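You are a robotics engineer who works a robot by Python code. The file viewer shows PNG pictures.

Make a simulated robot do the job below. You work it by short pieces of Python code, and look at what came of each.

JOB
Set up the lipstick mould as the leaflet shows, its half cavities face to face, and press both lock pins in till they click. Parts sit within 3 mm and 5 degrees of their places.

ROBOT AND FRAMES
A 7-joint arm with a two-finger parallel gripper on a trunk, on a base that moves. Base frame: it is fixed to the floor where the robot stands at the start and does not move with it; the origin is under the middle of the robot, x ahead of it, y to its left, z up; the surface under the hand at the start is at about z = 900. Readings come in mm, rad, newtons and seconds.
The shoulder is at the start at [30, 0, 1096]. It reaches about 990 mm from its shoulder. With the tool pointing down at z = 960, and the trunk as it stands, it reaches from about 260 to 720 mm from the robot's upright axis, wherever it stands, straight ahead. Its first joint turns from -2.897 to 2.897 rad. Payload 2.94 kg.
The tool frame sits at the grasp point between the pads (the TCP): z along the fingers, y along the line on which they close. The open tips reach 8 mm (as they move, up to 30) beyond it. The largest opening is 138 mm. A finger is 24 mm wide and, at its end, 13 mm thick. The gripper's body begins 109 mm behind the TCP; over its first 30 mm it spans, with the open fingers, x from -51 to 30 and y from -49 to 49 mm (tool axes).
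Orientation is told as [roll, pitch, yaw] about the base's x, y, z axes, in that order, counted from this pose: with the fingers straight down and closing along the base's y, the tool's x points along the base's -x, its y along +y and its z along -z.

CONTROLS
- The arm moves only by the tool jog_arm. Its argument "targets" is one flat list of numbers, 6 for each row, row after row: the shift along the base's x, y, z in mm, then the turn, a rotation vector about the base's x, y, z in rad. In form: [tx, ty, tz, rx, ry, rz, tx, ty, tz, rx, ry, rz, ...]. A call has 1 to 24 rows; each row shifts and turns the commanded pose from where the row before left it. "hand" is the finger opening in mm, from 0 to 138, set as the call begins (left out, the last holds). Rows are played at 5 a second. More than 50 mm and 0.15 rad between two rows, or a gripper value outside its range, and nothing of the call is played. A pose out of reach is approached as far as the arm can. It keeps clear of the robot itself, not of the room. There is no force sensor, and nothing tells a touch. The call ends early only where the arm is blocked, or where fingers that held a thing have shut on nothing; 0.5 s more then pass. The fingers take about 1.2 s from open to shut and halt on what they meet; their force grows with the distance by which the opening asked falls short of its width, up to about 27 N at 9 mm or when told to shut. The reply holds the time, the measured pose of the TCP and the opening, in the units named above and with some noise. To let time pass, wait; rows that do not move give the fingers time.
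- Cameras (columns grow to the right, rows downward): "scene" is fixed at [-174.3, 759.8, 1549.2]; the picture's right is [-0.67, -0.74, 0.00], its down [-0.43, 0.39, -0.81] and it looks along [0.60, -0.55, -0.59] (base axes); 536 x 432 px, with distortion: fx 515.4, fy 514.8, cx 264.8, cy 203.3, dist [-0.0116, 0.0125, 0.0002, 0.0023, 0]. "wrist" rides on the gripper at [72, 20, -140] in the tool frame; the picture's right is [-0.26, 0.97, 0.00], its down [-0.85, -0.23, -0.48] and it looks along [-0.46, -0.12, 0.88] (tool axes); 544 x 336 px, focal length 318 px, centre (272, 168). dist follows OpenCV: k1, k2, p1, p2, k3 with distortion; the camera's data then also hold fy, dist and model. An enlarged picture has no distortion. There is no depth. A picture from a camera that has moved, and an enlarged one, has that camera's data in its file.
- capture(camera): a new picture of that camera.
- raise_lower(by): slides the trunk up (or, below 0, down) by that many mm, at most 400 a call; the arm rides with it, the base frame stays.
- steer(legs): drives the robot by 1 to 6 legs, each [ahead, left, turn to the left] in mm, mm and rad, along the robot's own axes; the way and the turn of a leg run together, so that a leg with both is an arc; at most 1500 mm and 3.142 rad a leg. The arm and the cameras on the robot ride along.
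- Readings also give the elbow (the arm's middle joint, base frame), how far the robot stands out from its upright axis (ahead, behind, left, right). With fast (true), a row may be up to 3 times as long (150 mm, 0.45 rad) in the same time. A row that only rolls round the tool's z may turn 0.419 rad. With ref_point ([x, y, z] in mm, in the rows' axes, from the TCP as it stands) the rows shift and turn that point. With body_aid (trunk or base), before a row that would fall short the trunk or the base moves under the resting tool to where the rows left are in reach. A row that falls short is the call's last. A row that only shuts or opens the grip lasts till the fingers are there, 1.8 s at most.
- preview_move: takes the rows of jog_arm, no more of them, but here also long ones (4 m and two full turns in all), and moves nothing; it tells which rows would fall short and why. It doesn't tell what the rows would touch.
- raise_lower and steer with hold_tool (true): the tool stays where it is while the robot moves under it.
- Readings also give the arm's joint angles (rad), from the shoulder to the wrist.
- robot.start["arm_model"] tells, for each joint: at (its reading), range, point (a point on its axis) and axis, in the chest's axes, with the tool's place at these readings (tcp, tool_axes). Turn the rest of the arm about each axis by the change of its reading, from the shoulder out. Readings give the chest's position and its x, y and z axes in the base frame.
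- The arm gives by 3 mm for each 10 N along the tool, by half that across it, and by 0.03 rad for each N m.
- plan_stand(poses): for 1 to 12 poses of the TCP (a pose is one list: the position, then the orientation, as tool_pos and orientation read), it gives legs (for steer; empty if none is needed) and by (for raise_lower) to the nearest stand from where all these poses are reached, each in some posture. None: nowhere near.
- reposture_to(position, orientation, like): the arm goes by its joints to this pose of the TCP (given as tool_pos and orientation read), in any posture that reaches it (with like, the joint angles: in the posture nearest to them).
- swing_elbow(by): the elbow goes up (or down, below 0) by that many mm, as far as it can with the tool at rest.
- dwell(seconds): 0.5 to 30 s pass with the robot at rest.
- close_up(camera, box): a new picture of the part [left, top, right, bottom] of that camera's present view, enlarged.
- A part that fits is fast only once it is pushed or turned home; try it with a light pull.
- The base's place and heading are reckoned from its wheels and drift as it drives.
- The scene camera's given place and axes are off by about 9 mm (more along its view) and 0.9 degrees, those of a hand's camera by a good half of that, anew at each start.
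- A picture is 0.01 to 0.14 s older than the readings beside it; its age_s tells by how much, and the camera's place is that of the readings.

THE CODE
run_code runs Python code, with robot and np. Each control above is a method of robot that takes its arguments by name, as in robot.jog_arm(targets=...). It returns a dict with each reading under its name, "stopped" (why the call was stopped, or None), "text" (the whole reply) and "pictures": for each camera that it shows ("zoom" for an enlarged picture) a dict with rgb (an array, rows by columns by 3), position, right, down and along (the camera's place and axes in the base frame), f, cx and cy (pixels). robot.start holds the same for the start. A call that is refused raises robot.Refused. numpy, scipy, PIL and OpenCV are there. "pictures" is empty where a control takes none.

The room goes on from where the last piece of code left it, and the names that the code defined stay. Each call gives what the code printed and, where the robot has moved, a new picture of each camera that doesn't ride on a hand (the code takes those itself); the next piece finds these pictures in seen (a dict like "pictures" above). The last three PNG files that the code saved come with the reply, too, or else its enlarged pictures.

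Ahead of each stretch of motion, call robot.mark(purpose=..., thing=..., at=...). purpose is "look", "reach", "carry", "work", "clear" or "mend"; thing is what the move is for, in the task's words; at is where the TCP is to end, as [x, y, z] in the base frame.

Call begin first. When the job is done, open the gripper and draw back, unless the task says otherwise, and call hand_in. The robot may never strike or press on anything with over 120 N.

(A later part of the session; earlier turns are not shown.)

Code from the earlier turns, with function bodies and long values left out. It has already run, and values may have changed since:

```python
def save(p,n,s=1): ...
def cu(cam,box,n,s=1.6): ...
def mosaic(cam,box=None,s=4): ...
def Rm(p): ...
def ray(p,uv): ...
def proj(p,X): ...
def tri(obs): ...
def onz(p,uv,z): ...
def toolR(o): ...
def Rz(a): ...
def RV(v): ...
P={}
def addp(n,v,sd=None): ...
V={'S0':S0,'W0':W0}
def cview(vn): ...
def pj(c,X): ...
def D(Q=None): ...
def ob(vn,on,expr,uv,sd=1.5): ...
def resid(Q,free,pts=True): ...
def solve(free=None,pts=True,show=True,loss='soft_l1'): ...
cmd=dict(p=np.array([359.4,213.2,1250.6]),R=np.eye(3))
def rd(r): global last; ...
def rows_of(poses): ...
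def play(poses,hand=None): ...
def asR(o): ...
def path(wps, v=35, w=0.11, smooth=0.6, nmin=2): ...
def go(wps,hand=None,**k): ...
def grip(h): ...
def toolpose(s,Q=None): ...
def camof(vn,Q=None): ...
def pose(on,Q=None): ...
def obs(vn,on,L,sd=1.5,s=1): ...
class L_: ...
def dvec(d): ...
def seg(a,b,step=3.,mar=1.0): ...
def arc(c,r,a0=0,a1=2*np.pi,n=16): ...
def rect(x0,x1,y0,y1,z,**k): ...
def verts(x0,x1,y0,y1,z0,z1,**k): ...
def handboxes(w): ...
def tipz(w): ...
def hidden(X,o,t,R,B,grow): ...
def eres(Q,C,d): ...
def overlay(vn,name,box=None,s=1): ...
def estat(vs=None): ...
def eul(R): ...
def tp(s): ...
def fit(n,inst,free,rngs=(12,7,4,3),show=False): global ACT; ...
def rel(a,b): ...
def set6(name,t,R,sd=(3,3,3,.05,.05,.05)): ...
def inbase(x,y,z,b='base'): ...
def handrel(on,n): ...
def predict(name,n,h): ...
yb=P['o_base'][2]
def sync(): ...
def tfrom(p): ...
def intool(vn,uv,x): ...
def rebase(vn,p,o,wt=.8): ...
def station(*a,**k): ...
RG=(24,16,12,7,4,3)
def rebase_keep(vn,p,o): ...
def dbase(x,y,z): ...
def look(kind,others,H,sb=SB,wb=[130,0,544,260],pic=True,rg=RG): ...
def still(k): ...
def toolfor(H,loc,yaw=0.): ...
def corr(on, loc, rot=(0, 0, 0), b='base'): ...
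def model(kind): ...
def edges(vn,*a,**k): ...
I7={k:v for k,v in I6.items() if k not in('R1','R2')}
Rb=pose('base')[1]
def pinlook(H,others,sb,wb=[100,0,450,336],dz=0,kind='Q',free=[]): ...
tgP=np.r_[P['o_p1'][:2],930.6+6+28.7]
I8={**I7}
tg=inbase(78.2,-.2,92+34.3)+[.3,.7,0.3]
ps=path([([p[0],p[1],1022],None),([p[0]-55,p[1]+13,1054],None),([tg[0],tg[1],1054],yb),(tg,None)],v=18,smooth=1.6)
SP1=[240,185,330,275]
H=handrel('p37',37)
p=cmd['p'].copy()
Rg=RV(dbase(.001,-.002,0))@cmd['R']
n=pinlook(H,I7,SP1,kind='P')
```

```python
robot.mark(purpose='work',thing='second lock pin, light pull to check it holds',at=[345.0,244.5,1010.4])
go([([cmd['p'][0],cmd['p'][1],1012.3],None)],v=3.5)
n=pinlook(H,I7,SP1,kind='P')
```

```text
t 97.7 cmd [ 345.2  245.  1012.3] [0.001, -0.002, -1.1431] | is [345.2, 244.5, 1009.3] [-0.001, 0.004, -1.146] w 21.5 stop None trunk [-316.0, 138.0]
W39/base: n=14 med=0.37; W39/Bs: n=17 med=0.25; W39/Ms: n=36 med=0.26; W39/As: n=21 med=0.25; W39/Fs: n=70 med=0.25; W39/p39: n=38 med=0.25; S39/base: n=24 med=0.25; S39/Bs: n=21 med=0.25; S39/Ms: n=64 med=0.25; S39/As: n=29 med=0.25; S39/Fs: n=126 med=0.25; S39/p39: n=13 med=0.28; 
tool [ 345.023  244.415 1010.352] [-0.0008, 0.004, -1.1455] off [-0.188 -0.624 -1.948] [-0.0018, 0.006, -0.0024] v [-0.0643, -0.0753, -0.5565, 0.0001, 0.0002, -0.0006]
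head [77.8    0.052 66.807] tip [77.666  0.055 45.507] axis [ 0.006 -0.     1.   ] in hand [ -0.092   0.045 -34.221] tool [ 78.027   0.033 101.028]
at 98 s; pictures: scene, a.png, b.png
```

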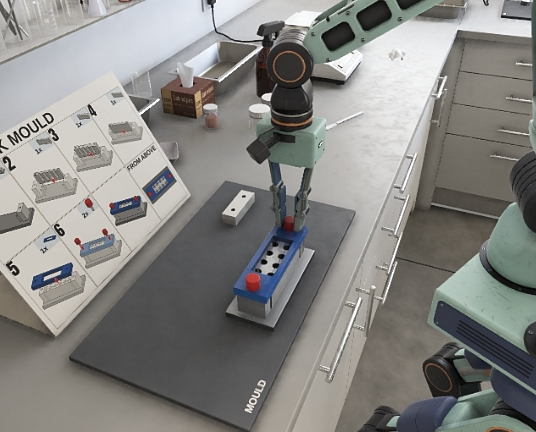

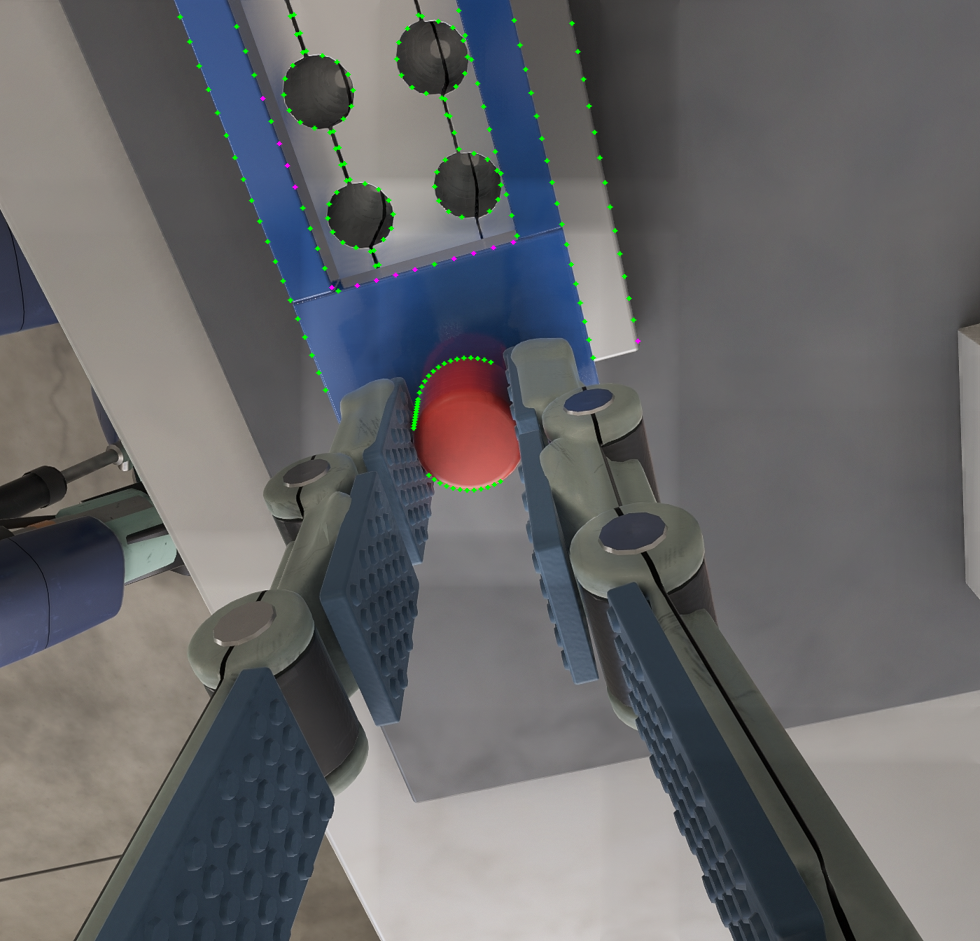

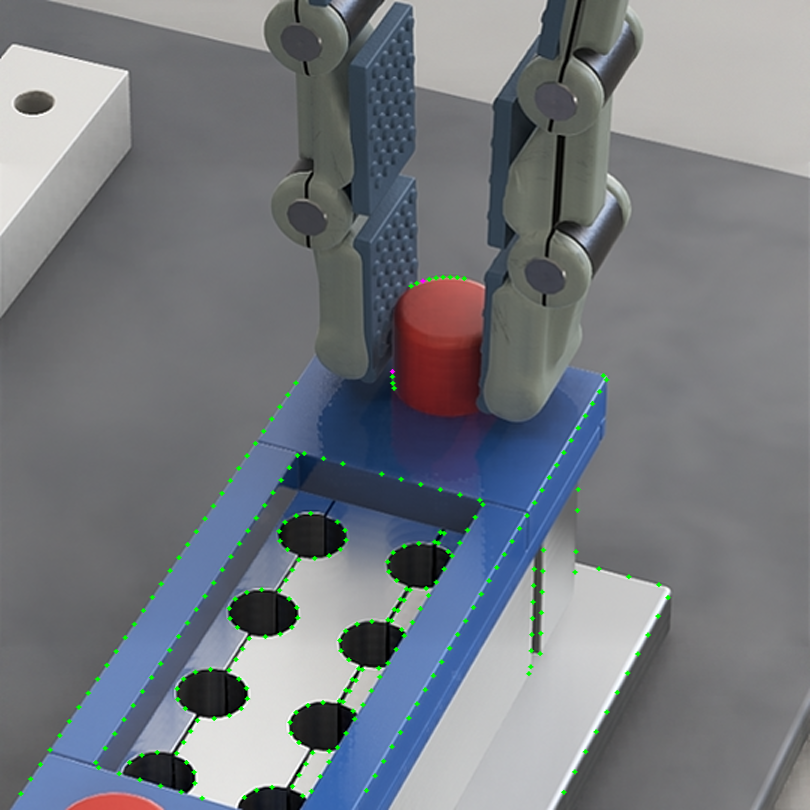

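```python
tg=inbase(-30,-15,250)
robot.mark(purpose='clear',thing='finished lipstick mould',at=tg.tolist())
grip(44); p=cmd['p']
go([([p[0],p[1],1075],None),(tg,None)],hand=110,v=32,smooth=.9)
n=station([205,180,330,340])
addp('o_pa',np.r_[inbase(-78.2,0,67.3),0,0,0],(3,3,3,.04,.04,.001)); addp('o_pb',np.r_[inbase(78.2,0,67.3),0,0,0],(3,3,3,.04,.04,.001))
b0=P['o_base'].copy()
fit(n,{**I7,'pa':'P:pa','pb':'P:pb'},['o_pa','o_pb','o_Fs','o_As','o_Bs','o_Ms','o_base'],RG)
print('base moved',P['o_base']-b0)
for k in('Bs','Ms','As','Fs','pa','pb'): print(k,rel(k,'base'))
save(V[f'W{n}']['rgb'][0:900,600:1600],'a.png'); save(V[f'S{n}'],'b.png',1.2)
```

```text
t 98.5 cmd [ 345.2  245.  1012.3] [0.001, -0.002, -1.1431] | is [346.3, 244.3, 1012.2] [0.001, 0.002, -1.146] w 44.6 stop None trunk [-316.0, 138.0]
t 100.7 cmd [ 286.5  336.4 1159.3] [0.001, -0.002, -1.1431] | is [286.0, 334.9, 1159.6] [0.001, 0.002, -1.146] w 110.5 stop None trunk [-316.0, 138.0]
W40/base: n=75 med=0.48; W40/Bs: n=38 med=0.23; W40/Ms: n=78 med=0.21; W40/As: n=39 med=0.24; W40/Fs: n=182 med=0.27; W40/pa: n=55 med=0.52; W40/pb: n=51 med=0.24; S40/base: n=85 med=0.26; S40/Bs: n=21 med=0.03; S40/Ms: n=69 med=0.23; S40/As: n=45 med=0.06; S40/Fs: n=180 med=0.02; S40/pa: n=51 med=0.24; S40/pb: n=51 med=0.24; 
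tool [ 285.813  334.999 1159.691] [0.0011, 0.0019, -1.1456] off [-0.654 -1.432  0.367] [0.0001, 0.0039, -0.0026] v [-0.0309, -0.0847, -0.0314, -0.0009, -0.0001, -0.0003]
base moved [-0.087  0.179  0.001]
Bs (array([ 0.452, 18.353, 11.933]), [0.004, 0.0026, -0.0001])
Ms (array([-0.032, -0.004, 12.099]), [-0.004, 0.002, 0.002])
As (array([  0.024, -17.838,  11.998]), [0.0019, 0.0029, 0.0014])
Fs (array([ 0.031, -0.264, 52.152]), [0.0016, -0.0003, -0.0011])
pa (array([-78.449,   0.107,  66.312]), [0.0254, 0.0185, 1.1416])
pb (array([78.47 ,  0.038, 66.401]), [-0.0048, -0.0057, 1.1414])
at 101 s; pictures: scene, a.png, b.png
```

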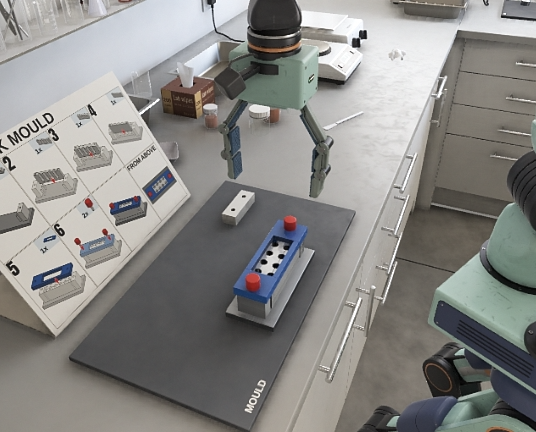

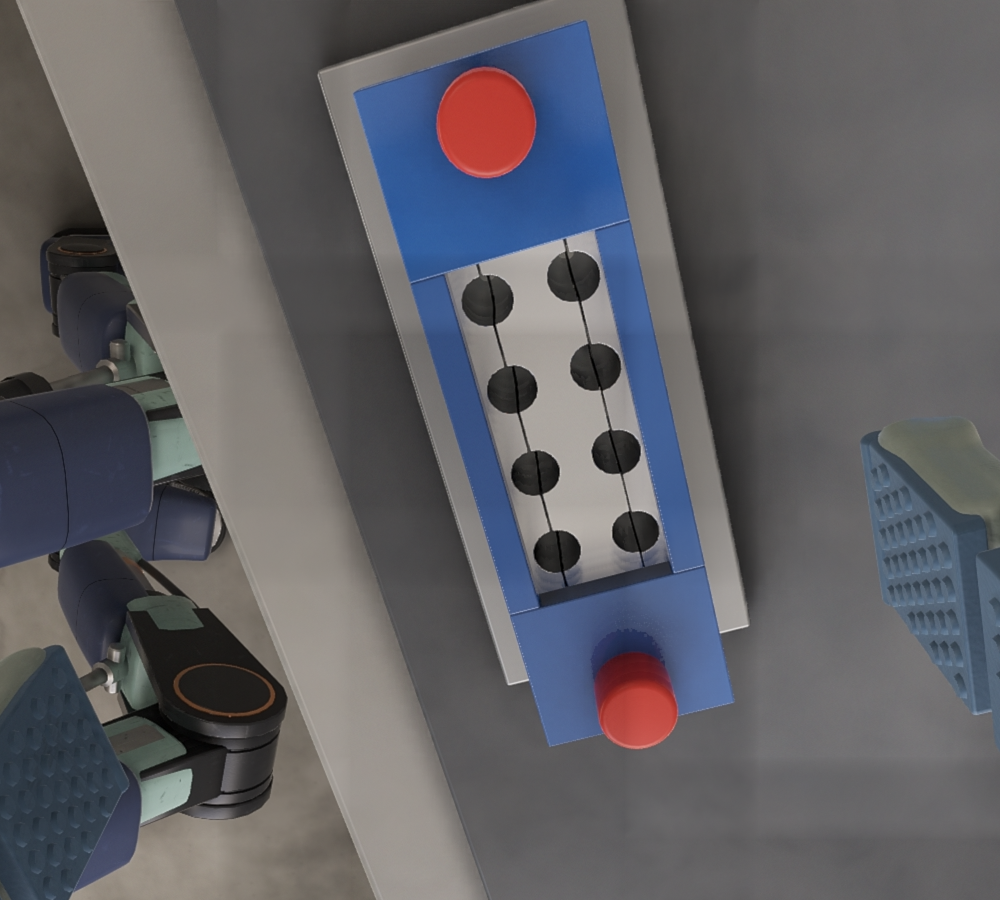

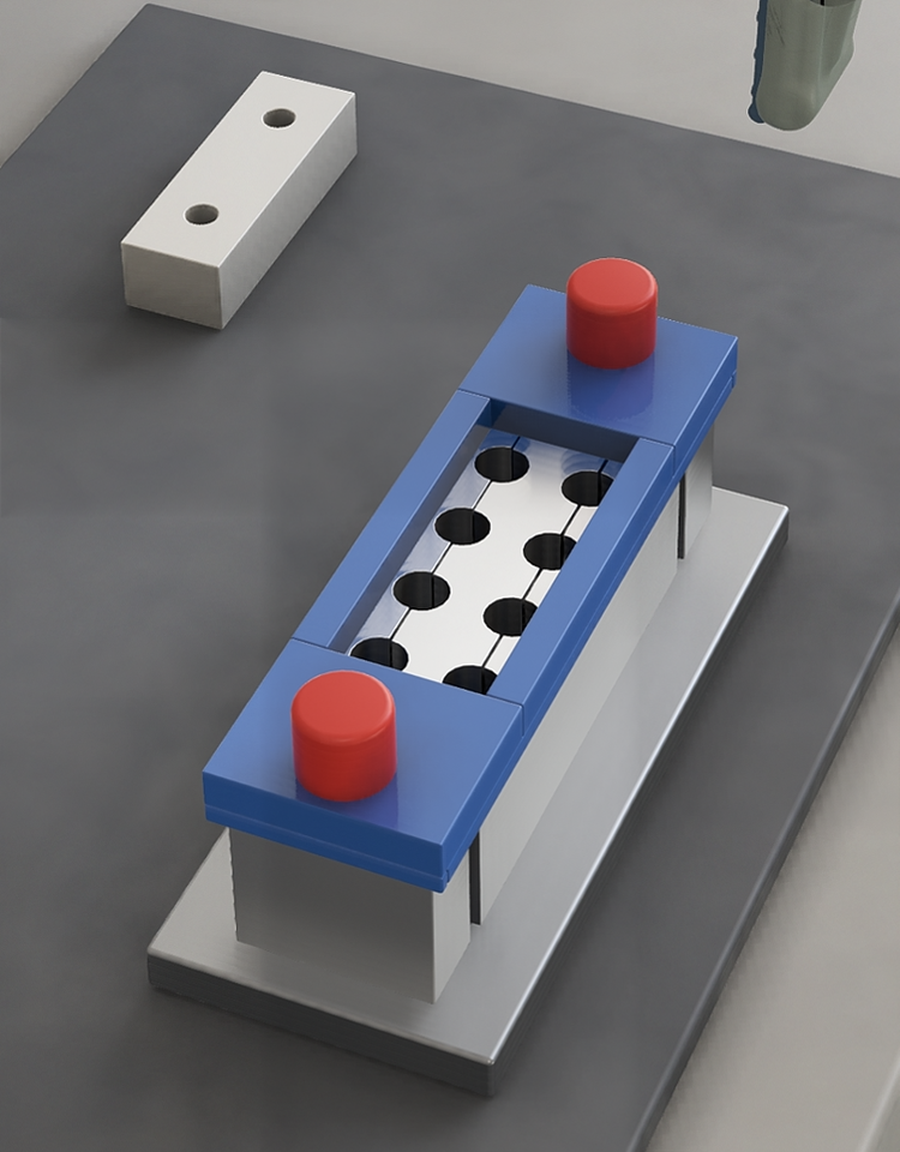

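Request:
hand_in()

```text
Handed in.
```

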